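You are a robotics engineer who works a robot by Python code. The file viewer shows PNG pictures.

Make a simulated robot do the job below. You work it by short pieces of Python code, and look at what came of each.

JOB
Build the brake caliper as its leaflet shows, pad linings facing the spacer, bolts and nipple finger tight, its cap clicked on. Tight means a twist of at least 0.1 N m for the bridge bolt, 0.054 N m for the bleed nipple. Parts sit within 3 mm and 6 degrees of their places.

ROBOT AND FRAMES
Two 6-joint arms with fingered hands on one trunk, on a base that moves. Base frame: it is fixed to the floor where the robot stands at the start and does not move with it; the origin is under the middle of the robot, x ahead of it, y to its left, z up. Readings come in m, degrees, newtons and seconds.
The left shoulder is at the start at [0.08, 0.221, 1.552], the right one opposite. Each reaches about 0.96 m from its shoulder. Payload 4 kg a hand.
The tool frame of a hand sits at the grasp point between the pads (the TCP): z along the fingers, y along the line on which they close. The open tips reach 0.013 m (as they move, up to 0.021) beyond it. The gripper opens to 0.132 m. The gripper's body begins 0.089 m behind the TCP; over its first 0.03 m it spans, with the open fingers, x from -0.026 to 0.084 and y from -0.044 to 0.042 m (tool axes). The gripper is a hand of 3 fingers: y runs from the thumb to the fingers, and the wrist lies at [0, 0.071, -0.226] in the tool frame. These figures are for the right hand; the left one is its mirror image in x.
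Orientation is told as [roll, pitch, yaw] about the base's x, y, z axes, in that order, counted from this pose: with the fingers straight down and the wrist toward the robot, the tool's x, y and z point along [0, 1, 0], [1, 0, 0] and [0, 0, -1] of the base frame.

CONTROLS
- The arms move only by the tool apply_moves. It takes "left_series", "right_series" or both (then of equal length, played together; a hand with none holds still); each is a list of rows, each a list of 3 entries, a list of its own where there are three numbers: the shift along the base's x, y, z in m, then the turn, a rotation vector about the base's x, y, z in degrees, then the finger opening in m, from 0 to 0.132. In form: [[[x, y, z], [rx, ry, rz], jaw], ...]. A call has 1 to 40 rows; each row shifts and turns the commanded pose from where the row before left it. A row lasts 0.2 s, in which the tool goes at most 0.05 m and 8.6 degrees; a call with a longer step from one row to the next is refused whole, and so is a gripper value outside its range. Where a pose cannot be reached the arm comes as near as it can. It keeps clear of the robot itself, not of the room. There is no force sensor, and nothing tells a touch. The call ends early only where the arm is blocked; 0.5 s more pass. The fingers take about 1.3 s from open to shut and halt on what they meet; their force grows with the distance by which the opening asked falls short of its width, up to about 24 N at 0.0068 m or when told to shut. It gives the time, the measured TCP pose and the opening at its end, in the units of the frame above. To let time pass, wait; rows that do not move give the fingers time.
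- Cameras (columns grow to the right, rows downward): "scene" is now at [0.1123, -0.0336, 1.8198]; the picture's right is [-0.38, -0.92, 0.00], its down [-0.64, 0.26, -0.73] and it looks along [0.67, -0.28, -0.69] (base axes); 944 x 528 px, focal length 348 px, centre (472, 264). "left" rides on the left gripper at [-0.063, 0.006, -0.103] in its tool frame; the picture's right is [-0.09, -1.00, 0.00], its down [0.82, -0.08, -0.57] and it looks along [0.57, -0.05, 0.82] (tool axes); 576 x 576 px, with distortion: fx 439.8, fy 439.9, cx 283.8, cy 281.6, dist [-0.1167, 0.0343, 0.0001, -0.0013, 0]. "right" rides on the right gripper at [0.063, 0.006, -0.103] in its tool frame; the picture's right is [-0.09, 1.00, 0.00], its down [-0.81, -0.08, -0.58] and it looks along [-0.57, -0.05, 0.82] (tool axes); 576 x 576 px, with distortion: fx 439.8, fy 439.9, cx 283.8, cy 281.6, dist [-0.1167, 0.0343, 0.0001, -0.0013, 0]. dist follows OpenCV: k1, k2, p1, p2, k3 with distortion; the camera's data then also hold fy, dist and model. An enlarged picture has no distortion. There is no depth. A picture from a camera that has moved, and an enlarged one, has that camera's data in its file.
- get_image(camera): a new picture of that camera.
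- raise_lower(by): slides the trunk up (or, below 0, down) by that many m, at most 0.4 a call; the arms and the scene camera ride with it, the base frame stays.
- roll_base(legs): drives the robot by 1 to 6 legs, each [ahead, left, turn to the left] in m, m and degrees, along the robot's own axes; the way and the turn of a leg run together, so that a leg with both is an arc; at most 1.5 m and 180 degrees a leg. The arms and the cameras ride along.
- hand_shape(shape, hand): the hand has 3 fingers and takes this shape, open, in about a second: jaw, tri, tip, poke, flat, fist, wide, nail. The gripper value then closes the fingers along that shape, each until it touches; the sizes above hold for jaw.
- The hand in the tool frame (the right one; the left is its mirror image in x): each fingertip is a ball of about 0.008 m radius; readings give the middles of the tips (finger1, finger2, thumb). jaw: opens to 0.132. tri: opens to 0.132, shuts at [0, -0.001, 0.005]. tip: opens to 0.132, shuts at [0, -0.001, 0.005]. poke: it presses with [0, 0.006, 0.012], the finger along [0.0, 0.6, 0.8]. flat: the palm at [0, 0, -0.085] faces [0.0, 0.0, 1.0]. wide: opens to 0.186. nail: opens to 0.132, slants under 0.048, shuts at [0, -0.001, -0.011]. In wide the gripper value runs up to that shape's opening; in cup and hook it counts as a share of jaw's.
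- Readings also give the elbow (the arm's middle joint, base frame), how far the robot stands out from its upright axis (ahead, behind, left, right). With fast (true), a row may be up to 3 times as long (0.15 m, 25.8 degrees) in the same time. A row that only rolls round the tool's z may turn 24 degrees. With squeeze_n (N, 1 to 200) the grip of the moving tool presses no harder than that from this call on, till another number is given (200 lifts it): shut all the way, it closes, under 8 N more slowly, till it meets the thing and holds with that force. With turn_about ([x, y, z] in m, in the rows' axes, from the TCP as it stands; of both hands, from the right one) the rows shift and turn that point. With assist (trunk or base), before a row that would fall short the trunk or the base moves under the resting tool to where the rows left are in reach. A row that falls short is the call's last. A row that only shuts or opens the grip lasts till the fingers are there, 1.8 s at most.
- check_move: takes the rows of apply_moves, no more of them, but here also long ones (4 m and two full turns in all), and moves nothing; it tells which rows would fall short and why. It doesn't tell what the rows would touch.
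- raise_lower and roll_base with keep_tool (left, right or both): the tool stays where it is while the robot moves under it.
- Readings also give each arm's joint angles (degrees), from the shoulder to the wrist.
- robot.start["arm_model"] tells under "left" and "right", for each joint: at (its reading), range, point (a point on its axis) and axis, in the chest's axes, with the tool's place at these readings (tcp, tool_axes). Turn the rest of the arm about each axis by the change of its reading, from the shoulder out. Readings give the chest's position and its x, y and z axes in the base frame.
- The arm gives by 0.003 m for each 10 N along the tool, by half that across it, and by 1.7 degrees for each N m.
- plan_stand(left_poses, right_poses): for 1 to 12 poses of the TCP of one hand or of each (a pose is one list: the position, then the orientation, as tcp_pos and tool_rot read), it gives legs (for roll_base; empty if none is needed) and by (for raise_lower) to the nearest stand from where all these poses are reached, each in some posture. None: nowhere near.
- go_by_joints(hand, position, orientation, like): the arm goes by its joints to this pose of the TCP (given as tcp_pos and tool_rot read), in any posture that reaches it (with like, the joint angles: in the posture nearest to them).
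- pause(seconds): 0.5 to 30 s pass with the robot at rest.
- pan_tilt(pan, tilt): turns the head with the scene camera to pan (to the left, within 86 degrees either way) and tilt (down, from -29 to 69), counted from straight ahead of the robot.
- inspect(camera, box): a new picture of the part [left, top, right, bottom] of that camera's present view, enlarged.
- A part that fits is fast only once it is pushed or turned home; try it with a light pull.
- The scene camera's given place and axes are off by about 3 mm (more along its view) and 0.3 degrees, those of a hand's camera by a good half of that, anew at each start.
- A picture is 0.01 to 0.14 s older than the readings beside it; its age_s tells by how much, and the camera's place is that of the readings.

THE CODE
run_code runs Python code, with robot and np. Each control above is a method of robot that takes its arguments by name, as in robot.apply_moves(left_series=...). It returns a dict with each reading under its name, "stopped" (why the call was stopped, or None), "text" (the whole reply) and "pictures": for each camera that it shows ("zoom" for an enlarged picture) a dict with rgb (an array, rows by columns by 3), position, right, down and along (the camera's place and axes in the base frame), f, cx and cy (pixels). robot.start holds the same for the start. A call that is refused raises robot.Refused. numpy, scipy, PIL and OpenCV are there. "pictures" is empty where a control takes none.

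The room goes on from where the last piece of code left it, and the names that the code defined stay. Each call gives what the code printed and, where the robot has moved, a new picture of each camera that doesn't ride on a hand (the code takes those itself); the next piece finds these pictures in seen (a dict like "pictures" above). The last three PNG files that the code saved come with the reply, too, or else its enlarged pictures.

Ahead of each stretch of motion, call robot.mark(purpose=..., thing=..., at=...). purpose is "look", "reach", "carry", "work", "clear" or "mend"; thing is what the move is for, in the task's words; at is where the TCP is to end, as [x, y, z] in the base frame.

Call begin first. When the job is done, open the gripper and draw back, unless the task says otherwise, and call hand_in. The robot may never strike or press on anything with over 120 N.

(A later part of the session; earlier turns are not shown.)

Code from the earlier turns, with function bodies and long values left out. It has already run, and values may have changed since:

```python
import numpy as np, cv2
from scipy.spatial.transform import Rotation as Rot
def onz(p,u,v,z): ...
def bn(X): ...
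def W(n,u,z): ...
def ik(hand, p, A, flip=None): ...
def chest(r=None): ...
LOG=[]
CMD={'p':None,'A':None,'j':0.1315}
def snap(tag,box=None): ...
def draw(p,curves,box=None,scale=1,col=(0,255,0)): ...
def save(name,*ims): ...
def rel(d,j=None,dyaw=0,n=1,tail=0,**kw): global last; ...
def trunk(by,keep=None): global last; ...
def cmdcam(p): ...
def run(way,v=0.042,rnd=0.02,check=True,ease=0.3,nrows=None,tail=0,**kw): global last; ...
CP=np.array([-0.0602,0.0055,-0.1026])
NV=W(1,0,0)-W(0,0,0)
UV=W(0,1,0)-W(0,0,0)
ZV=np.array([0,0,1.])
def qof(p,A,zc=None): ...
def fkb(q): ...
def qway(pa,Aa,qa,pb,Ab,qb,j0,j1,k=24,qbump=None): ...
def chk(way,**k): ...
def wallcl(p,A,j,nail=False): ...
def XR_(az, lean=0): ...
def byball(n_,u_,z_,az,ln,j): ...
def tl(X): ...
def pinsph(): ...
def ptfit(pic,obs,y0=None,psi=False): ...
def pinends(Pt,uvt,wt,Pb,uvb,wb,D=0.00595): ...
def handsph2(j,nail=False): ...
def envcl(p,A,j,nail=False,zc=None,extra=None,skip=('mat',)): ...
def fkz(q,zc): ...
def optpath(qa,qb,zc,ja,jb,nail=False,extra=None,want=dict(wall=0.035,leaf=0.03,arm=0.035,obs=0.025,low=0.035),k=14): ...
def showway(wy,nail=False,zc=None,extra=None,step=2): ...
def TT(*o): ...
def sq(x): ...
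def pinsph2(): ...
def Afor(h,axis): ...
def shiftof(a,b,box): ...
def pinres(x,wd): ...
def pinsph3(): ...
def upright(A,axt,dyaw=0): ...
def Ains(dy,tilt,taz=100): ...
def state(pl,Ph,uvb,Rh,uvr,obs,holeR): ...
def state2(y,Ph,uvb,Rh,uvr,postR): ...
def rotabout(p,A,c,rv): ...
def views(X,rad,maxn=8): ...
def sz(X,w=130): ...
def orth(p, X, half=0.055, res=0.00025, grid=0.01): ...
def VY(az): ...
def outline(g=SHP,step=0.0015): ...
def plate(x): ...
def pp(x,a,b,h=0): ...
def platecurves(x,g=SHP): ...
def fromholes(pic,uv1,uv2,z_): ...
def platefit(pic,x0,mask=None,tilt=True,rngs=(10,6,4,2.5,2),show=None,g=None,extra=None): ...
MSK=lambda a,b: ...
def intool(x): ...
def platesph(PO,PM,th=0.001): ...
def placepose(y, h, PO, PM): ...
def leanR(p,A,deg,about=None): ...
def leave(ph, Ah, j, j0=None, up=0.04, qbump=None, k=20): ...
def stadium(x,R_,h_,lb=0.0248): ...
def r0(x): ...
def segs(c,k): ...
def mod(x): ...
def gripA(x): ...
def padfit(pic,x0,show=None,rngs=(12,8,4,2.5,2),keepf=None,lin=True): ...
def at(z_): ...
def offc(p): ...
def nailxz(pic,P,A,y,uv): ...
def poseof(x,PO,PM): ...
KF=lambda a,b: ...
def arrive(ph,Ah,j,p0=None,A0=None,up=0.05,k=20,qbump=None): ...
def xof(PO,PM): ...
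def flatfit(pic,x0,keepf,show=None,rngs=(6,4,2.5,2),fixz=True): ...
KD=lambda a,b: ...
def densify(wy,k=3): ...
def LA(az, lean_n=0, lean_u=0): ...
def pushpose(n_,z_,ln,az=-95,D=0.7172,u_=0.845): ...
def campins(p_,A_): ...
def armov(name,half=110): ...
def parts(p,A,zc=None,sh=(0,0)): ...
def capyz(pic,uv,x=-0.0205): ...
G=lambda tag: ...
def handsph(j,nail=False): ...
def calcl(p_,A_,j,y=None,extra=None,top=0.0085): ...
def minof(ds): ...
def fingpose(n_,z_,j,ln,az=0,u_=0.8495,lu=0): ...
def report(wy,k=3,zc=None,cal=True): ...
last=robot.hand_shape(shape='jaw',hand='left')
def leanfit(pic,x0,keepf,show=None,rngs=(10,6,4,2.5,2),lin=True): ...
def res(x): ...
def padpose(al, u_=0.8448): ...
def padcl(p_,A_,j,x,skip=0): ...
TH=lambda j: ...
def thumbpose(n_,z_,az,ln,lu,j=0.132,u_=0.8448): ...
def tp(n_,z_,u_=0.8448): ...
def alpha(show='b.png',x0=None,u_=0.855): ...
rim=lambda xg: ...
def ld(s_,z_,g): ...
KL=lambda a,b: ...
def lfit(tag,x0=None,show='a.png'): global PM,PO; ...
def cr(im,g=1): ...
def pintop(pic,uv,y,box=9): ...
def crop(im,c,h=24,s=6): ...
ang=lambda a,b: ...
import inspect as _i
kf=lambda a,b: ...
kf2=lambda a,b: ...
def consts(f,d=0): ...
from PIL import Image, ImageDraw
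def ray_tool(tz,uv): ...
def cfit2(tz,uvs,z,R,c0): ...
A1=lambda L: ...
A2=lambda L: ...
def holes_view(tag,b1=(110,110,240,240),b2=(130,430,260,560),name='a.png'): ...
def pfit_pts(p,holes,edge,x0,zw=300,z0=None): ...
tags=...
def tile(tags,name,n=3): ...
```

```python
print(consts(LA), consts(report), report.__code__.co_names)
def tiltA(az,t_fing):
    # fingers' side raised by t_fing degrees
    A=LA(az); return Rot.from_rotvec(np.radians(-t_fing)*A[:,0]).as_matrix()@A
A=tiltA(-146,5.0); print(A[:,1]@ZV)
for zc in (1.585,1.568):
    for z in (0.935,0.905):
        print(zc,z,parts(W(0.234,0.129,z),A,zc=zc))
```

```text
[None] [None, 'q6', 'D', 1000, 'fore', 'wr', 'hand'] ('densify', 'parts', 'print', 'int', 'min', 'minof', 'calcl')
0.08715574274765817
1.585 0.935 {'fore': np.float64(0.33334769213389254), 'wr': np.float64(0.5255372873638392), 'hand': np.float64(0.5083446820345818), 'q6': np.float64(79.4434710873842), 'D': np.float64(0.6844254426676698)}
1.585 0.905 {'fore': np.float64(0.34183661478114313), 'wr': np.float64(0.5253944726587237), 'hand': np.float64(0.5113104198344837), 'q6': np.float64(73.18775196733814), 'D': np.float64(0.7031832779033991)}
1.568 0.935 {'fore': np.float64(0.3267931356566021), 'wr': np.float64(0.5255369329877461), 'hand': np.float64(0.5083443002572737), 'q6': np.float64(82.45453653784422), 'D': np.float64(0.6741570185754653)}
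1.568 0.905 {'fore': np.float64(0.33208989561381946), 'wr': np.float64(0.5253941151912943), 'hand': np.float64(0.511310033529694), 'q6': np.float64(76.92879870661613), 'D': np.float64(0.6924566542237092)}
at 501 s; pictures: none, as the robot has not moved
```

```python
trunk(0.0185,'right')
b0=bn(CMD['p'])
Ah2=tiltA(-146,5.0); h2=W(0.234,0.129,0.937)
w13=[(W(b0[0]+0.002,b0[1]-0.002,0.996),CMD['A'],0.080),(W(0.360,0.800,0.998),LA(-16),0.078),(W(0.358,0.752,0.998),LA(-42),0.076),(W(0.315,0.62,0.985),LA(-75),0.072),(W(0.27,0.42,0.975),LA(-110),0.068),(W(0.24,0.20,0.96),tiltA(-140,3),0.066),(h2,Ah2,0.066)]
report(w13,k=2)
robot.mark(purpose='reach',thing='second pad',at=[float(v) for v in h2])
run(w13,v=0.042,tail=1)
snap('p2 hover'); save('a.png',G('p2 hover')['rgb'])
```

```text
t 501.9 stopped None | tcp [0.3543 0.8168 0.974 ] rot [0.2, -0.7, -41.2] open 0.0797 tips [[-0.0127, 0.0481, 0.0066], [0.0115, 0.0478, 0.0049], [-0.0007, -0.0487, 0.0044]] q [87.2, 44.7, 0.0, 27.3, -18.2, -107.0, -27.7] chest z 1.5837 {}
   err mm [ 0.9 -0.3 -1.6] [-0.838, 0.002]
q6 [111, 113, 113, 112, 111, 108, 105, 102, 100, 98, 95, 88, 85, 80]
D [707, 702, 698, 693, 675, 657, 616, 583, 561, 559, 587, 630, 654, 680]
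fore [82, 82, 77, 72, 56, 50, 62, 97, 148, 224, 258, 293, 310, 331]
{'house': 0.0423, 'stack': 0.036, 'pins': 0.0111, 'posts': 0.015, 'boss': 0.0483, 'ears': 0.0635, 'base': 0.0718, 'rib': 0.0892, 'board': -0.018, 'wall': 0.0368}
t 509.1 stopped None | tcp [0.2353 0.1285 0.9366] rot [-0.4, -5.3, 173.4] open 0.0665 tips [[-0.0119, 0.0418, 0.0051], [0.0113, 0.0418, 0.0044], [0.0007, -0.0423, 0.004]] q [5.4, 27.7, 0.0, 51.7, -35.3, -80.7, -85.3] chest z 1.5835 {}
   err mm (n,u,z) [ 1.3 -0.5 -0.4] rows 31
at 509 s; pictures: scene, a.png
```

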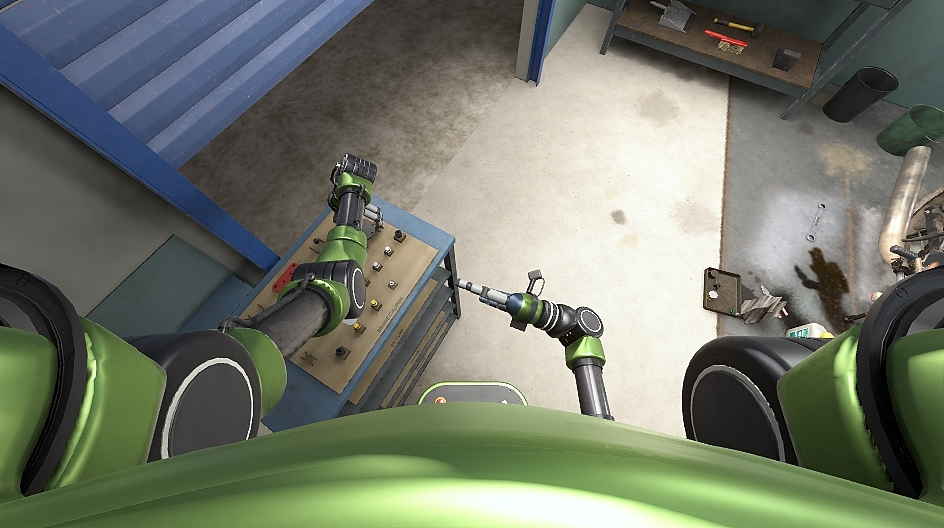

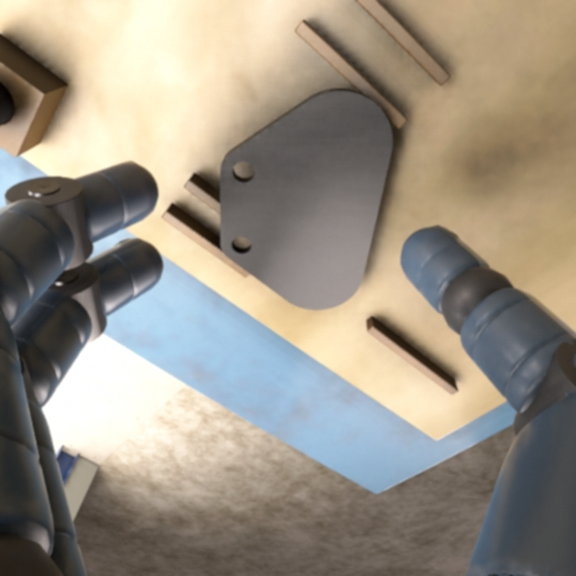

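```python
pic=G('p2 hover'); pc=cmdcam(pic)
x,e=pfit_pts(pc,[(1,(241,243)),(-1,(243,171))],[(320,309),(290,299),(255,276),(222,240),(221,200),(224,160),(270,126),(320,92),(360,93),(390,120),(390,170),(376,225),(360,285)],np.array([0.245,0.13,0.903,-146,-2,-5]),zw=50)
print(np.round(x,4),e)
x=platefit(pic,x,show='a.png',rngs=(3,2,1.5)); print(np.round(x,4)); xp2=x
for nm,(a_,b_) in dict(h1=(0.0289,0.0139),h2=(0.0289,-0.0139),l1=(0,0.0417),l2=(0,-0.0417),front=(-0.0169,0),back=(0.0364,0)).items():
    print(nm,np.round(bn(pp(x,a_,b_)),4))
snap('p2 hz',[150,60,430,340]); save('b.png',G('p2 hz')['rgb'])
snap('p2 hz2',[150,150,270,290]); save('c.png',G('p2 hz2')['rgb'])
```

```text
[   0.2464    0.1322    0.9038 -145.3411   -3.8016   -3.9216] 1.573097427576601
  fit med px 0.08, inliers 205/221
[   0.2465    0.1314    0.9032 -145.6081   -2.8012   -4.4783]
h1 [0.2305 0.1036 0.9048]
h2 [0.2149 0.1266 0.9062]
l1 [0.2699 0.097  0.9012]
l2 [0.223  0.1658 0.9053]
front [0.2603 0.141  0.9019]
back [0.2165 0.1109 0.9061]
at 509 s; pictures: a.png, b.png, c.png
```

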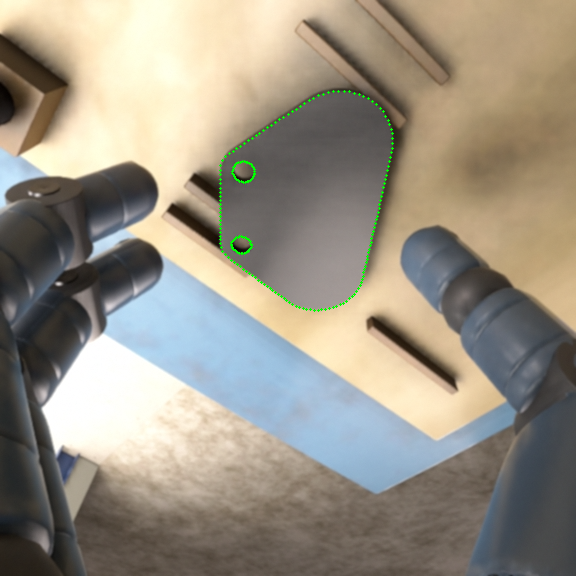

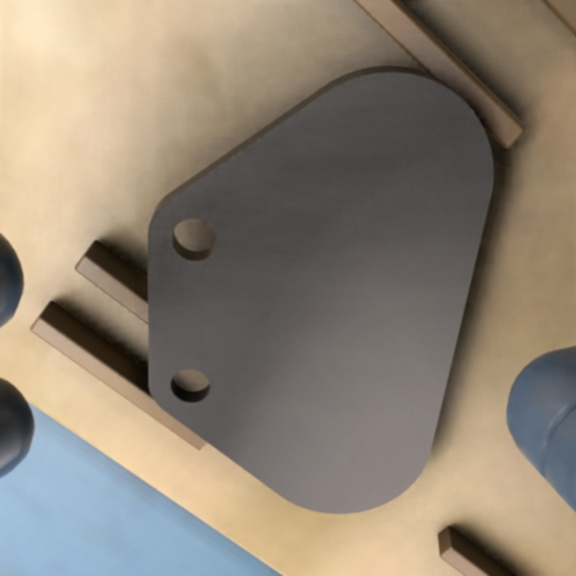

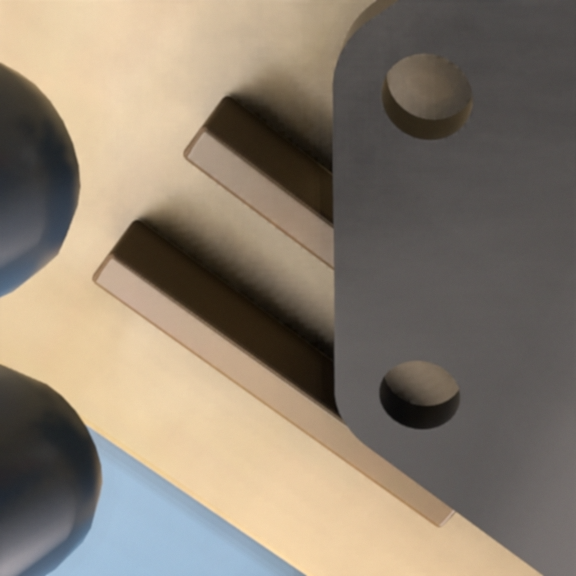

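```python
z2=cmdcam(G('p2 hz2')); z1=cmdcam(G('p2 hz'))
O,M=plate(xp2)
def inpad(X): return M.T@(X-O)
R_={}
for nm,(cam,uv) in dict(r2e_in=(z2,(206,128)),r2e_out=(z2,(184,156)),r2m_in=(z2,(333,224)),r2m_out=(z2,(333,268)),r1e_in=(z2,(112,254)),r1e_out=(z2,(92,278)),r1f_in=(z2,(456,511)),r1f_out=(z2,(440,527)),r3e=(z1,(515,139)),r5e=(z1,(442,545))).items():
    X=onz(cam,*uv,0.899); R_[nm]=X; print(nm,np.round(bn(X),4),np.round(inpad(X),4))
# rail height from top/bottom corner
for zz in (0.891,0.890): print(np.round(bn(onz(z2,226,97,zz)),4),np.round(bn(onz(z2,136,220,zz)),4))
for b0 in (-0.006,-0.004,-0.002,0.0,0.002):
    s=''
    for a in (0.0424,0.047):
        for db in (0.0116,-0.0116):
            s+=' '+str(np.round(bn(pp(xp2,a,b0+db))[:3],4))
    print(b0,s)
```

```text
r2e_in [0.2031 0.1089 0.899 ] [ 0.048  -0.0056 -0.0083]
r2e_out [0.203  0.1055 0.899 ] [ 0.05   -0.0028 -0.0083]
r2m_in [0.2163 0.1089 0.899 ] [ 0.0372  0.0018 -0.0071]
r2m_out [0.2187 0.1055 0.899 ] [ 0.0371  0.006  -0.0069]
r1e_in [0.2029 0.0932 0.899 ] [ 0.057   0.0073 -0.0084]
r1e_out [0.2028 0.0899 0.899 ] [ 0.059   0.0099 -0.0084]
r1f_in [0.2422 0.0923 0.899 ] [ 0.0252  0.0301 -0.0048]
r1f_out [0.2422 0.0898 0.899 ] [ 0.0267  0.0322 -0.0048]
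r3e [0.2439 0.1695 0.899 ] [-0.0197 -0.0327 -0.0043]
r5e [0.2934 0.1053 0.899 ] [-0.0241  0.0482 -0.    ]
[0.2029 0.1085 0.891 ] [0.2029 0.0928 0.891 ]
[0.2029 0.108  0.89  ] [0.2029 0.0922 0.89  ]
-0.006  [0.2148 0.1029 0.9063] [0.2017 0.122  0.9074] [0.211  0.1003 0.9066] [0.1979 0.1194 0.9078]
-0.004  [0.2159 0.1012 0.9062] [0.2028 0.1204 0.9073] [0.2121 0.0986 0.9065] [0.1991 0.1178 0.9077]
-0.002  [0.217  0.0996 0.9061] [0.204  0.1187 0.9072] [0.2132 0.097  0.9064] [0.2002 0.1161 0.9076]
0.0  [0.2181 0.0979 0.906 ] [0.2051 0.1171 0.9071] [0.2144 0.0953 0.9063] [0.2013 0.1145 0.9075]
0.002  [0.2193 0.0963 0.9059] [0.2062 0.1154 0.907 ] [0.2155 0.0937 0.9062] [0.2024 0.1128 0.9074]
at 509 s; pictures: none, as the robot has not moved
```

```python
g=bn(pp(xp2,0.0095,-0.0025+0.0008)); print(g)
Ag=tiltA(-145.6,5.0)
pg=W(g[0],g[1],0.9045)
robot.mark(purpose='reach',thing='second pad',at=[float(v) for v in pg])
run([(pg-Ag[:,2]*0.018,Ag,0.060),(pg-Ag[:,2]*0.005,Ag,0.058)],v=0.014,tail=2)
snap('p2 low'); save('a.png',G('p2 low')['rgb'])
snap('p2 low z',[130,140,290,300]); save('b.png',G('p2 low z')['rgb'])
x=platefit(G('p2 low'),xp2,show=None,rngs=(6,4,2.5,1.5)); print(np.round(x,4))
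PO_,PM_=intool(x); PO_=CP+(PO_-CP)*1.02; print(PO_)
```

```text
[0.2377 0.1275 0.9041]
t 510.2 stopped None | tcp [0.2388 0.1273 0.9088] rot [-0.2, -5.4, 173.8] open 0.0569 tips [[-0.0122, 0.0362, 0.005], [0.0127, 0.0377, 0.0061], [0.0, -0.0388, 0.0043]] q [5.7, 31.0, 0.0, 41.2, -36.1, -74.8, -80.8] chest z 1.5835 {}
   err mm (n,u,z) [ 0.7 -0.4 -0.7] rows 5
  fit med px 0.14, inliers 215/221
[   0.2467    0.1311    0.9033 -145.5814   -2.7755   -4.5009]
origin [ 0.002  -0.0095  0.0053] holes [0.016  0.0193 0.0063] [-0.0118  0.0194  0.0049] normal [ 0.048  0.009 -0.999] a [0.002 1.    0.009]
[ 0.0033 -0.0098  0.0075]
at 510 s; pictures: scene, a.png, b.png
```

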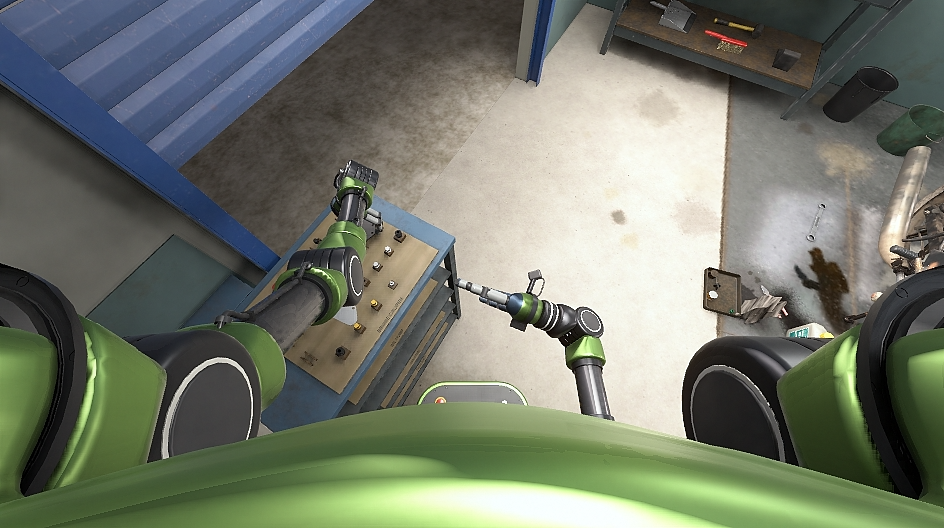

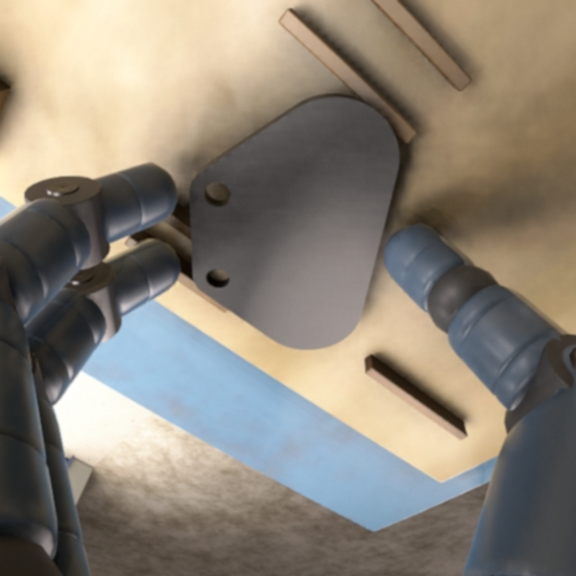

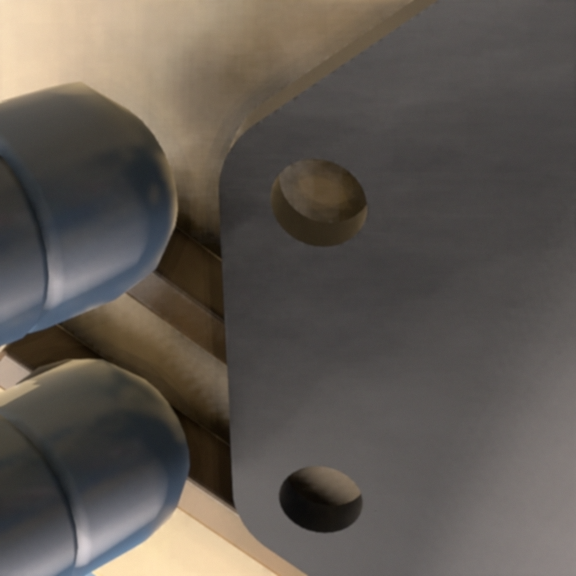

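```python
d=Ag[:,2]*0.005
rel([d@NV,d@UV,d[2]],n=2,tail=1)
rel([0,0,0],j=0.0,n=1,tail=1,squeeze_n=12)
snap('p2 closed'); save('a.png',G('p2 closed')['rgb'])
snap('p2 closed z',[130,140,290,300]); snap('p2 closed z2',[330,190,450,310]); save('b.png',G('p2 closed z')['rgb'],G('p2 closed z2')['rgb'])
x=platefit(G('p2 closed'),xp2,show=None,rngs=(8,5,2.5,1.5)); print(np.round(x,4))
PO_,PM_=intool(x); PO_=CP+(PO_-CP)*1.02; print(PO_)
```

```text
t 511.0 stopped None | tcp [0.2399 0.1268 0.9074] rot [-0.1, -5.4, 173.8] open 0.0575 tips [[-0.0122, 0.0362, 0.005], [0.0122, 0.0378, 0.0047], [0.0, -0.0388, 0.0043]] q [5.8, 31.6, 0.0, 39.7, -36.1, -73.9, -80.3] chest z 1.5833 {}
   err mm [ 2.2 -0.7  2.9]
t 512.4 stopped None | tcp [0.2396 0.1256 0.9073] rot [-0.1, -5.4, 173.9] open 0.0458 tips [[-0.012, 0.0288, 0.004], [0.0121, 0.0321, 0.0051], [-0.0002, -0.0306, 0.0035]] q [5.8, 31.7, 0.0, 39.7, -36.1, -74.0, -80.3] chest z 1.5832 {}
   err mm [ 1.9 -1.9  2.8]
  fit med px 0.73, inliers 67/221
[   0.2467    0.1299    0.8989 -147.0395    1.0258   -8.399 ]
origin [ 0.0031 -0.0093  0.0048] holes [0.0162 0.0199 0.0029] [-0.0116  0.0192  0.0033] normal [-0.014 -0.06  -0.998] a [-0.026  0.998 -0.059]
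[ 0.0043 -0.0096  0.007 ]
at 512 s; pictures: scene, a.png, b.png
```

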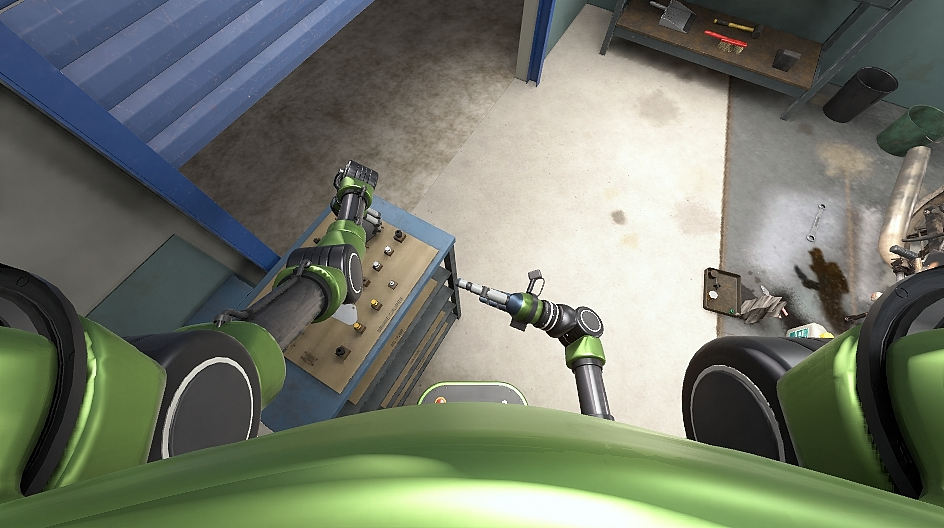

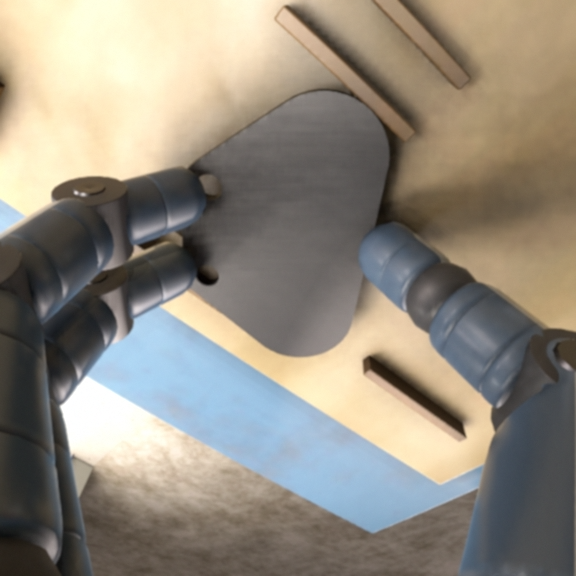

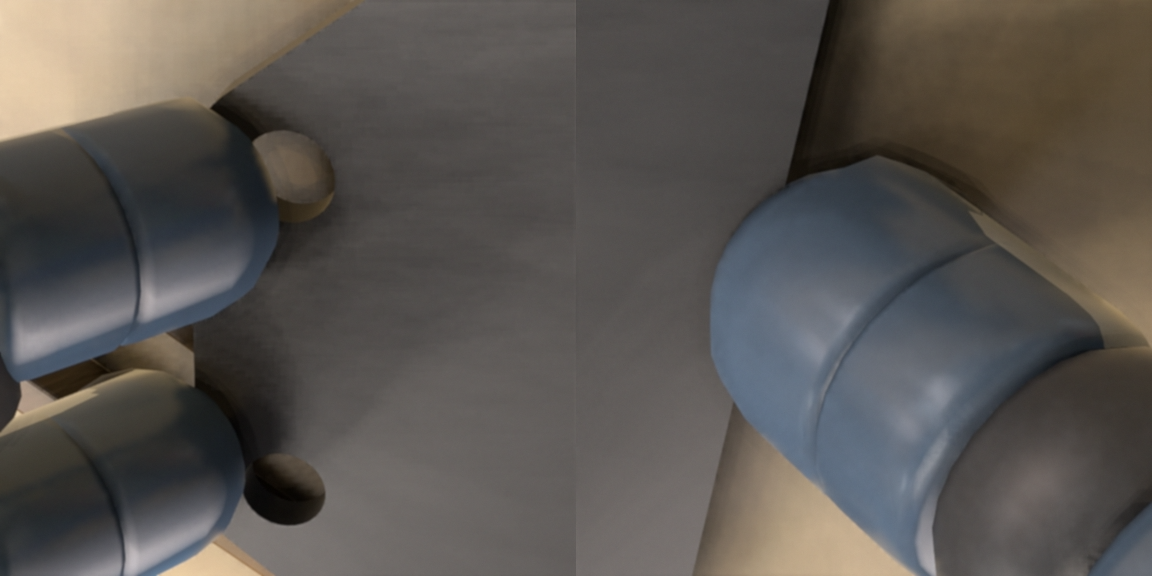

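```python
pic=G('p2 closed'); pc=cmdcam(pic)
x,e=pfit_pts(pc,[(1,(207,275)),(-1,(209,188))],[(300,356),(270,345),(230,308),(200,283),(230,138),(290,99),(330,90),(365,105),(388,140),(385,195),(355,310),(340,342)],xp2,zw=20)
print(np.round(x,4),e)
x=platefit(pic,x,show='a.png',rngs=(3,2,1.5)); print(np.round(x,4))
PO_,PM_=intool(x)
print(np.round(bn(CMD['p']),4))
for uv in [(130,232),(436,440),(376,493),(120,340)]: print(np.round(bn(onz(cmdcam(G('p2 hover')),*uv,0.891 if uv[0] in(130,436) else 0.884)),3))
```

```text
[   0.2435    0.1299    0.9006 -145.4      -0.913     3.2792] 3.772211108348712
  fit med px 0.18, inliers 151/221
[   0.2437    0.1292    0.899  -146.314     2.8368   -1.7893]
origin [ 0.0019 -0.0064  0.0049] holes [0.0154 0.0227 0.0059] [-0.0123  0.0222  0.0072] normal [-0.049  0.055 -0.997] a [-0.013  0.998  0.056]
[0.2377 0.1275 0.9045]
[0.196 0.07  0.891]
[0.382 0.07  0.891]
[0.408 0.003 0.884]
[0.221 0.006 0.884]
at 512 s; pictures: a.png
```

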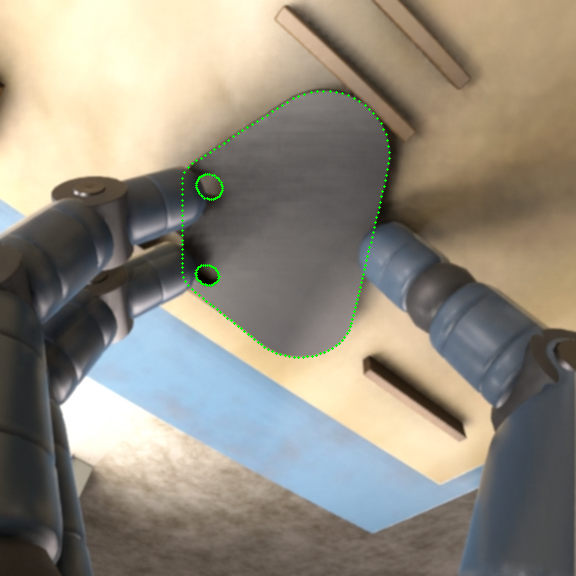

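```python
robot.mark(purpose='mend',thing='second pad',at=[float(v) for v in W(0.251,0.131,0.908)])
rel([-0.0008,-0.0006,0.0033],j=0.055,n=1,tail=2,squeeze_n=4)
snap('p2 cage'); pic=G('p2 cage')
x=platefit(pic,np.array([0.245,0.129,0.903,-146,0,-4]),show='a.png',rngs=(10,6,3,2,1.5)); print(np.round(x,4)); xp2=x
PO_,PM_=intool(x); print(CP+(PO_-CP)*1.02)
```

```text
t 513.6 stopped None | tcp [0.2379 0.1266 0.9084] rot [-0.2, -5.3, 173.8] open 0.0542 tips [[-0.0121, 0.034, 0.0043], [0.0118, 0.0345, 0.0058], [-0.0001, -0.0348, 0.0038]] q [5.6, 31.1, 0.0, 40.8, -36.2, -74.6, -80.5] chest z 1.5842 {}
   err mm [ 1.1 -0.3  0.6]
  fit med px 0.26, inliers 205/221
[   0.2454    0.1295    0.9021 -145.9898    1.7526   -3.3852]
origin [ 0.0026 -0.009   0.005 ] holes [0.0163 0.02   0.0054] [-0.0115  0.0198  0.0062] normal [-0.03   0.028 -0.999] a [-0.008  1.     0.028]
[ 0.0039 -0.0093  0.0071]
at 514 s; pictures: scene, a.png
```

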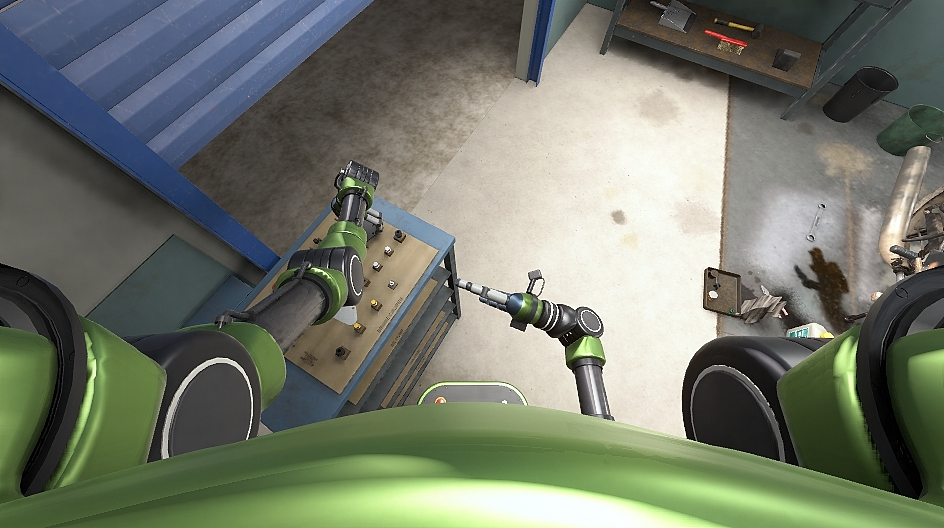

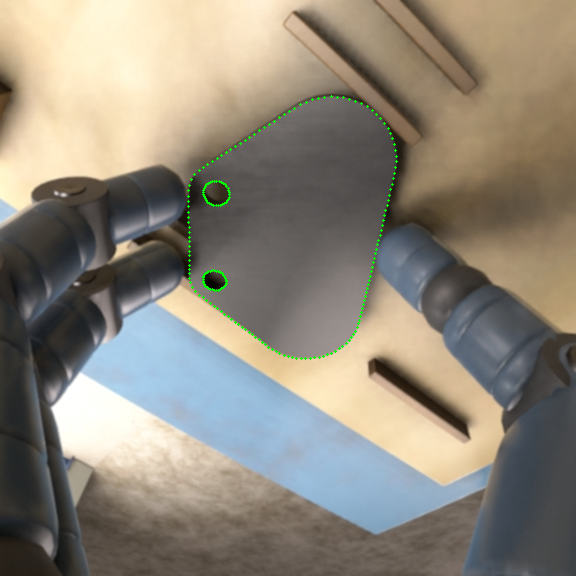

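```python
run([(W(0.2523,0.1302,0.9078),tiltA(-180,5.0),0.055)],v=0.01,nrows=10,tail=1)
snap('p2 turned'); pic=G('p2 turned')
x=platefit(pic,np.array([0.2615,0.128,0.902,-180,1.7,-3.4]),show='a.png',rngs=(14,8,4,2,1.5)); print(np.round(x,4)); xp2=x
PO_,PM_=intool(x); print(CP+(PO_-CP)*1.02)
```

```text
t 516.1 stopped None | tcp [0.2511 0.1282 0.9073] rot [-0.2, -5.6, 139.7] open 0.0562 tips [[-0.0124, 0.0362, 0.0049], [0.0116, 0.0375, 0.0053], [-0.0002, -0.0357, 0.0037]] q [8.2, 26.0, 0.0, 49.5, -32.1, -57.2, -114.5] chest z 1.5842 {}
   err mm (n,u,z) [-1.2 -2.  -0.5] rows 11
  fit med px 0.74, inliers 52/221
[   0.2623    0.1326    0.9113 -181.397    -6.5528   -9.796 ]
origin [-0.0024 -0.0097 -0.0044] holes [ 0.011   0.0195 -0.0052] [-0.0166  0.0188 -0.0084] normal [ 0.118 -0.081 -0.99 ] a [-0.014  0.996 -0.083]
[-0.0012 -0.01   -0.0024]
at 516 s; pictures: scene, a.png
```

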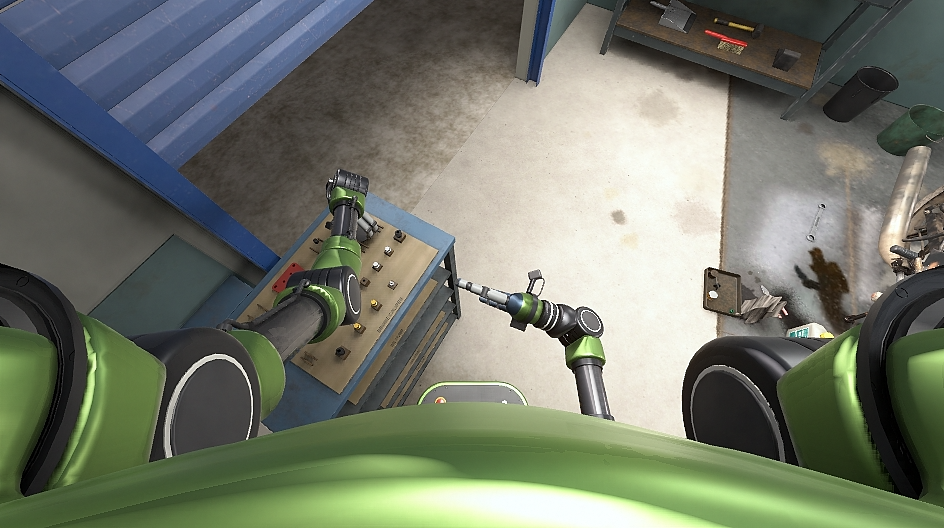

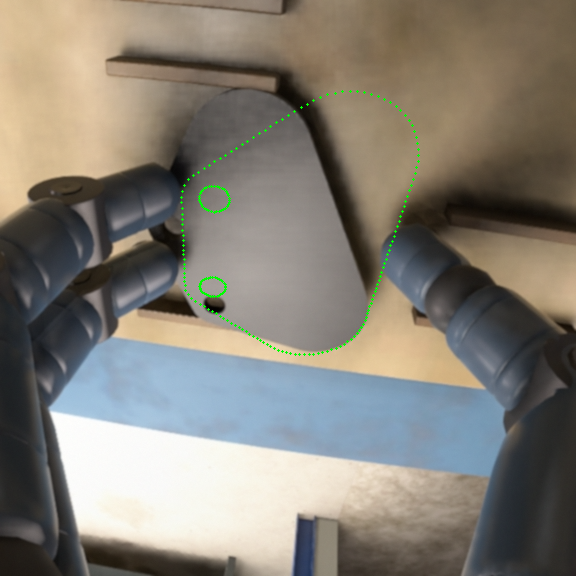

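```python
pic=G('p2 turned')
x=platefit(pic,np.array([0.2454,0.1295,0.902,-146,1.7,-3.4]),show='a.png',rngs=(14,8,4,2,1.5)); print(np.round(x,4))
PO_,PM_=intool(x); print(CP+(PO_-CP)*1.02)
snap('p2 t z',[110,50,430,370]); save('b.png',G('p2 t z')['rgb'])
s=sz(W(0.245,0.128,0.90),w=70); save('c.png',s['rgb'])
```

```text
fit med px 0.59, inliers 93/221
[   0.2466    0.132     0.9032 -144.1044    8.7618    3.8301]
origin [-0.0018  0.0053  0.0051] holes [0.0264 0.0205 0.0062] [0.0041 0.0361 0.0118] normal [-0.084  0.229 -0.97 ] a [0.589 0.796 0.136]
[-0.0006  0.0053  0.0072]
at 516 s; pictures: a.png, b.png, c.png
```

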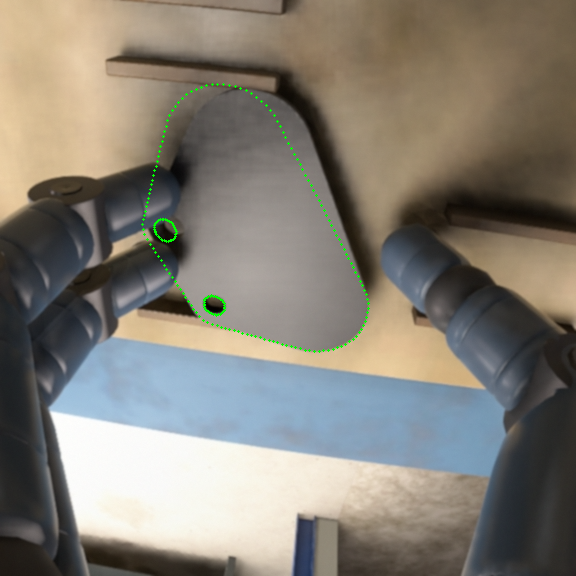

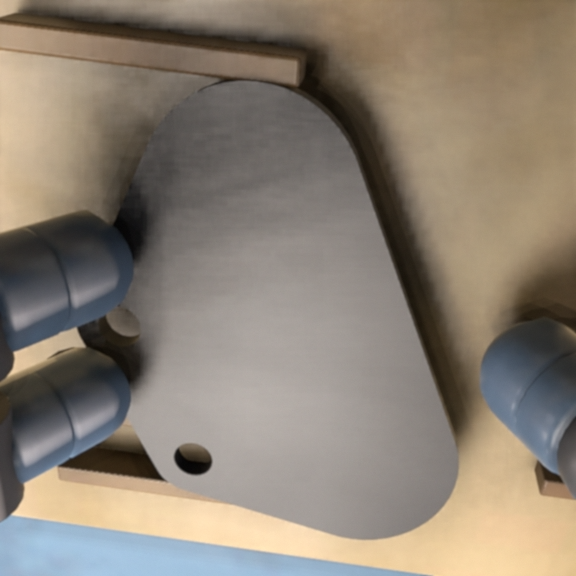

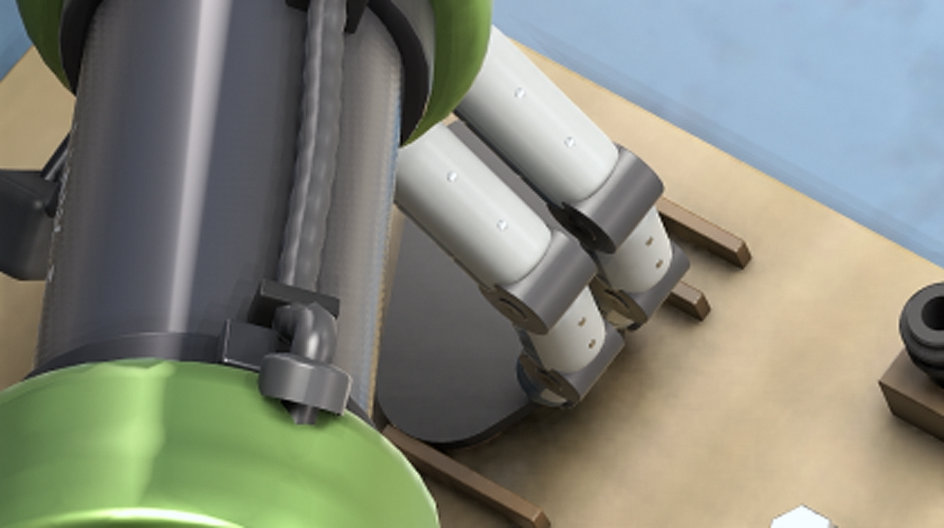

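```python
pz=cmdcam(G('p2 t z'))
x,e=pfit_pts(pz,[(1,(193,459)),(-1,(122,322))],[(370,539),(300,525),(240,507),(175,486),(145,445),(79,332),(130,195),(160,125),(200,92),(250,81),(300,94),(345,140),(380,230),(420,335),(455,440),(450,495),(415,530)],np.array([0.2466,0.132,0.9032,-147,8,3]),zw=20)
print(np.round(x,4),e); xp2=x
save('a.png',draw(pz,platecurves(x)))
for nm,(a_,b_) in dict(h1=(0.0289,0.0139),h2=(0.0289,-0.0139),l1=(0,0.0417),l1f=(-0.0169,0.0248),l2=(0,-0.0417),l2f=(-0.0169,-0.0248),front=(-0.0169,0),back=(0.0364,0)).items():
    print(nm,np.round(bn(pp(x,a_,b_)),4))
PO_,PM_=intool(x); print(CP+(PO_-CP)*1.02)
for nm,uv in dict(r3e=(303,72),r3m=(150,58),r1e=(60,472),r5e=(543,487)).items(): print(nm,np.round(bn(onz(pz,*uv,0.899)),4))
```

```text
[   0.2507    0.1293    0.9006 -152.249     4.9861   -2.2522] 2.668243698198978
h1 [0.2316 0.1037 0.903 ]
h2 [0.2186 0.1282 0.9005]
l1 [0.2701 0.0926 0.9042]
l1f [0.2772 0.1153 0.9021]
l2 [0.2313 0.1661 0.897 ]
l2f [0.2541 0.159  0.8978]
front [0.2656 0.1372 0.9   ]
back [0.2185 0.1125 0.902 ]
origin [0.0009 0.001  0.0073] holes [0.0265 0.0202 0.0066] [0.002  0.0329 0.0102] normal [-0.095  0.092 -0.991] a [0.464 0.885 0.038]
[0.0021 0.0009 0.0095]
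r3e [0.2454 0.1703 0.899 ]
r3m [0.2241 0.1696 0.899 ]
r1e [0.2041 0.0926 0.899 ]
r5e [0.2958 0.1051 0.899 ]
at 516 s; pictures: a.png
```

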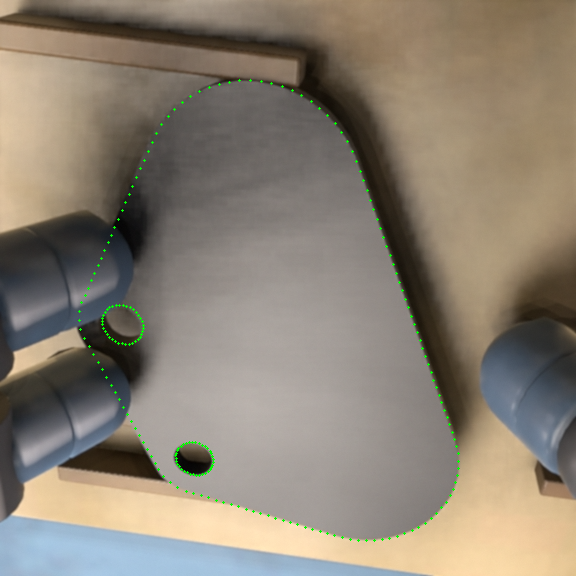

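```python
for P_ in [(0.262,0.118,0.903),(0.262,0.106,0.903)]:
    for az in (-110,-100,-90,-80):
        s=''
        for zc in (1.52,1.50,1.48,1.46,1.44):
            r=parts(W(*P_),LA(az),zc=zc)
            s+=' | '+('   --     ' if r is None else '%3.0f %.3f'%(r['q6'],r['D']))
        print(P_,az,s)
print(consts(ik)[:20] if 'ik' in globals() else '')
for az in (-180,-205,-230,-240): 
    print(az,qof(W(0.24,0.13,0.904),LA(az),1.585))
```

```text
(0.262, 0.118, 0.903) -110  |    --      |  99 0.711 | 103 0.700 | 107 0.691 | 110 0.681
(0.262, 0.118, 0.903) -100  |    --      |  99 0.719 | 105 0.709 | 110 0.699 | 114 0.690
(0.262, 0.118, 0.903) -90  |    --      |    --      | 106 0.716 | 112 0.706 | 116 0.697
(0.262, 0.118, 0.903) -80  |    --      |    --      |    --      | 113 0.712 | 118 0.703
(0.262, 0.106, 0.903) -110  |    --      |  94 0.719 | 101 0.709 | 105 0.699 | 109 0.690
(0.262, 0.106, 0.903) -100  |    --      |    --      | 102 0.717 | 108 0.708 | 112 0.698
(0.262, 0.106, 0.903) -90  |    --      |    --      |    --      | 109 0.715 | 114 0.706
(0.262, 0.106, 0.903) -80  |    --      |    --      |    --      | 107 0.721 | 115 0.712
[None, 'left', 0.2222, -0.2196, 1, -1, (0, 0.0704, -0.2255), (0, -0.6455, 0.7638), 0.075, 0, 0.039, 0.375, 0.0368, 0.342, -0.0368, 2, (0, 0, 1.0), ('q1', 'q2', 'q4', 'q6', 'q5', 'w', 'el', 'f', 'a', 'up', 'D')]
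-180 [   5.0051   23.0726    0.       51.796   -39.5813  -56.1427 -107.8011]
-205 [   7.6658   18.8643    0.       58.2202  -25.7756  -43.0935 -139.04  ]
-230 [ 11.2097  17.5031   0.      60.2213   1.2133 -37.4336 178.1666]
-240 [ 12.673   17.7872   0.      59.8054  13.0236 -38.6995 160.099 ]
at 516 s; pictures: none, as the robot has not moved
```

```python
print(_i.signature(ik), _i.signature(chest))
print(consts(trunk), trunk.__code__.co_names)
for P_,az in [((0.203,0.102,0.903),-97),((0.222,0.102,0.903),-97),((0.26,0.118,0.903),-92),((0.26,0.104,0.903),-92),((0.26,0.104,0.93),-92),((0.24,0.13,0.93),-150),((0.24,0.13,0.93),-180)]:
    for zc in (1.48,1.465,1.45):
        r=parts(W(*P_),LA(az),zc=zc)
        print(P_,az,zc,None if r is None else (round(r['q6']),round(r['D'],3)),end=' | ')
    print()
print({k:last[k] for k in last if 'elbow' in k})
print(last['text'][:1500])
```

```text
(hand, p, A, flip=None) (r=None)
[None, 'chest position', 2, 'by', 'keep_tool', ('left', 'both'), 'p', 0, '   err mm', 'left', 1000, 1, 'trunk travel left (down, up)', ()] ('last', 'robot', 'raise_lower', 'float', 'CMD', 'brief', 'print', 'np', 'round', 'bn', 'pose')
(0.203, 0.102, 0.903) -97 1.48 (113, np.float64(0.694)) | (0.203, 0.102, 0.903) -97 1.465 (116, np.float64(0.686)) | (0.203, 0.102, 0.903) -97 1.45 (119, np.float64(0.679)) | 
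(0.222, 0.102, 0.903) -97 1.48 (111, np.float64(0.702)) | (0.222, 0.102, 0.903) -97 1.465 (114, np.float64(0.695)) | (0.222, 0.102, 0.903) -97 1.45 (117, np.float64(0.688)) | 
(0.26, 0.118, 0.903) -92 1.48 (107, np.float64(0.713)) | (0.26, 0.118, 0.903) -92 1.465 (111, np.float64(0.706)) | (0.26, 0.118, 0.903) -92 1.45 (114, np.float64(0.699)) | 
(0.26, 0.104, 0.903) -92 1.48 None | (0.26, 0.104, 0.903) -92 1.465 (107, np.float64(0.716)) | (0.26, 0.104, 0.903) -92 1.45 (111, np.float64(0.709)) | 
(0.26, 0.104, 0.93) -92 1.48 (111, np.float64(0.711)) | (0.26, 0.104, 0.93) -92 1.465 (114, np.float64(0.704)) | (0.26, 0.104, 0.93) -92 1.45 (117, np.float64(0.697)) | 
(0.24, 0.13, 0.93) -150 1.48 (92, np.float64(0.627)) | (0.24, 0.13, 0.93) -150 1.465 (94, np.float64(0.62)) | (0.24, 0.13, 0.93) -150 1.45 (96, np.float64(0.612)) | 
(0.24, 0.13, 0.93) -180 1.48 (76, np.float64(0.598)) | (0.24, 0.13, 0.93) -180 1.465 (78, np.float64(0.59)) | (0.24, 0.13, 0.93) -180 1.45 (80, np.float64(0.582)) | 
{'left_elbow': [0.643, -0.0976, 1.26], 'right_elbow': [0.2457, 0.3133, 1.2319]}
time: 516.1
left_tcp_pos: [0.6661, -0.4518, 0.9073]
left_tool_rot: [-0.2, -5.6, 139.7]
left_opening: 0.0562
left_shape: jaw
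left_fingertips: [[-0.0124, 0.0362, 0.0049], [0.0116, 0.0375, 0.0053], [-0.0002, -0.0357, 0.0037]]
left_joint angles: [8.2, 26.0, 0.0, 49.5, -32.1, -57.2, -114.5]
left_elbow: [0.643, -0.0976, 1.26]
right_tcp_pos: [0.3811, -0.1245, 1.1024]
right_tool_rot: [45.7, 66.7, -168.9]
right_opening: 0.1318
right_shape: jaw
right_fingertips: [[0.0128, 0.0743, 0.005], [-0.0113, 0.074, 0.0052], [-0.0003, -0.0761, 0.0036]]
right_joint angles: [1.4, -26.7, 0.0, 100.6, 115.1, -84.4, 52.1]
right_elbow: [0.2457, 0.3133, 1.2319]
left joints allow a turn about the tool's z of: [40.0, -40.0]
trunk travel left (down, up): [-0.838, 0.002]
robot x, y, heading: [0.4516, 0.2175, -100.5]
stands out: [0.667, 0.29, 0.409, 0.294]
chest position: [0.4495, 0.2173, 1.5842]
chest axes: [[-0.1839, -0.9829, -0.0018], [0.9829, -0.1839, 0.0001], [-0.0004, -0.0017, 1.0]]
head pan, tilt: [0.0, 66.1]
at 516 s; pictures: none, as the robot has not moved
```

```python
Ap=tiltA(-216,-3.0)
Bt=np.array([-0.012,0.0515,0.005])
def tcp_for(tip,A,n,u,h): return W(n,u,0.8898+h)-A@tip
p_land=tcp_for(Bt,Ap,0.2085,0.1555,0.0097); p_end=tcp_for(Bt,Ap,0.2285,0.155,0.0097)
print(bn(p_land),bn(p_end),qof(p_land,Ap,1.585),parts(p_end,Ap))
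for nm,t in dict(A=[0.0117,0.0515,0.005],T=[0,-0.052,0.004]).items(): print(nm,np.round(bn(p_land+Ap@np.array(t)),4),np.round(bn(p_end+Ap@np.array(t)),4))
robot.mark(purpose='mend',thing='second pad',at=[float(v) for v in p_end])
run([(W(0.250,0.128,0.918),tiltA(-184,2.5),0.072),(p_land+ZV*0.011,Ap,0.085),(p_land,Ap,0.085)],v=0.02,rnd=0.006,tail=1)
snap('p2 push0'); pic=G('p2 push0')
x=platefit(pic,np.array([0.249,0.128,0.902,-152,1.7,-3.4]),show='a.png',rngs=(10,6,3,2,1.5)); print(np.round(x,4)); xp2=x
PO_,PM_=intool(x); print(CP+(PO_-CP)*1.02)
```

```text
[0.2428 0.1157 0.9072] [0.2628 0.1152 0.9072] [   7.9941   18.285     0.       58.9352  -18.5801  -36.5172 -153.075 ] {'fore': np.float64(0.29877676299938366), 'wr': np.float64(0.4629035350365189), 'hand': np.float64(0.4749035350365189), 'q6': np.float64(34.89798629218822), 'D': np.float64(0.6705668072293504)}
A [0.1946 0.1363 0.8995] [0.2146 0.1358 0.8995]
T [0.285  0.0851 0.9059] [0.305  0.0846 0.9059]
t 519.5 stopped None | tcp [0.2439 0.1142 0.9071] rot [-0.2, 2.6, 103.4] open 0.0859 tips [[-0.0115, 0.0502, 0.0053], [0.0124, 0.0499, 0.0058], [-0.0001, -0.0515, 0.0041]] q [8.2, 17.7, 0.0, 60.4, -17.9, -38.0, -154.1] chest z 1.5842 {}
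   err mm (n,u,z) [ 1.1 -1.5 -0.1] rows 16
  fit med px 0.24, inliers 210/221
[   0.2502    0.1297    0.9012 -153.2344    0.0291   -6.0103]
origin [-0.0156  0.0026  0.0059] holes [0.0163 0.0032 0.0028] [0.0036 0.0279 0.0015] normal [-0.093 -0.099 -0.991] a [ 0.884  0.449 -0.128]
[-0.0147  0.0025  0.008 ]
at 520 s; pictures: scene, a.png
```

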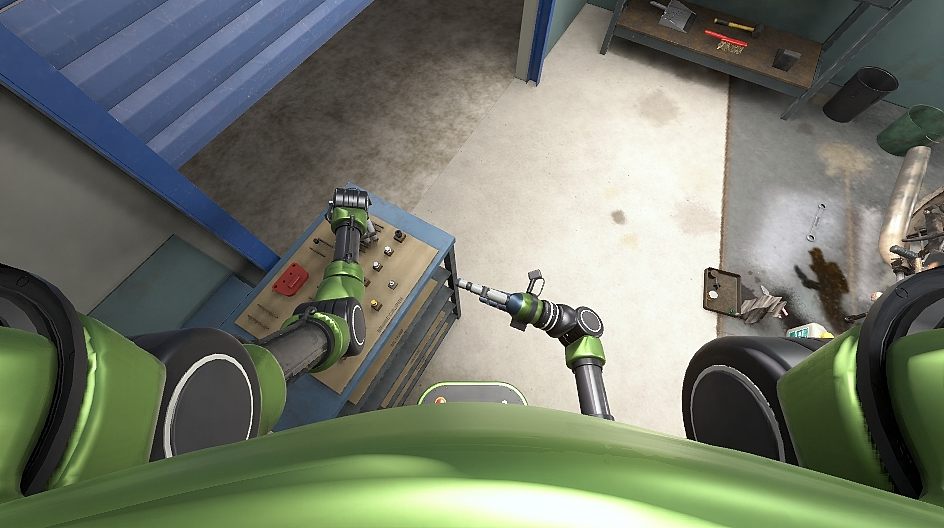

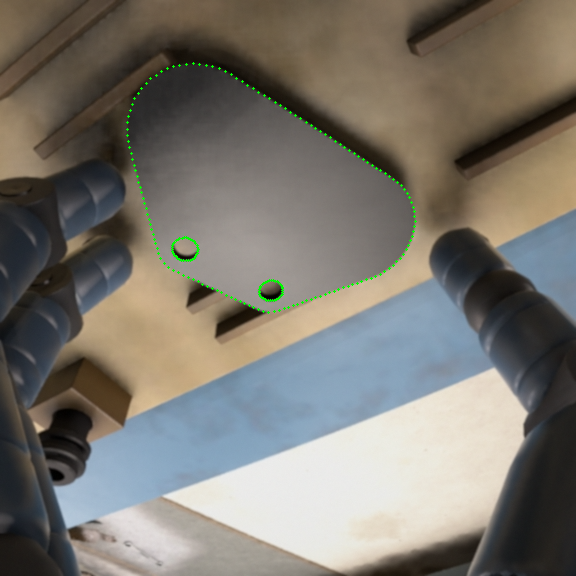

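```python
rel([0.020,-0.0005,0.0],n=7,tail=1)
snap('p2 push1'); pic=G('p2 push1')
save('b.png',pic['rgb'])
x=platefit(pic,np.array([0.259,0.124,0.9012,-178,0,-6]),show='a.png',rngs=(16,10,6,3,2,1.5)); print(np.round(x,4)); xp2=x
```

```text
t 521.5 stopped None | tcp [0.2638 0.115  0.909 ] rot [-0.2, 2.6, 103.4] open 0.086 tips [[-0.0121, 0.0503, 0.0049], [0.0124, 0.0499, 0.0058], [-0.0001, -0.0515, 0.0041]] q [10.0, 20.2, 0.0, 56.7, -16.5, -36.3, -156.3] chest z 1.5842 {}
   err mm [ 0.9 -0.3  1.8]
  fit med px 0.24, inliers 218/221
[   0.2602    0.1241    0.9015 -163.35      0.0647   -5.1114]
at 522 s; pictures: scene, b.png, a.png
```

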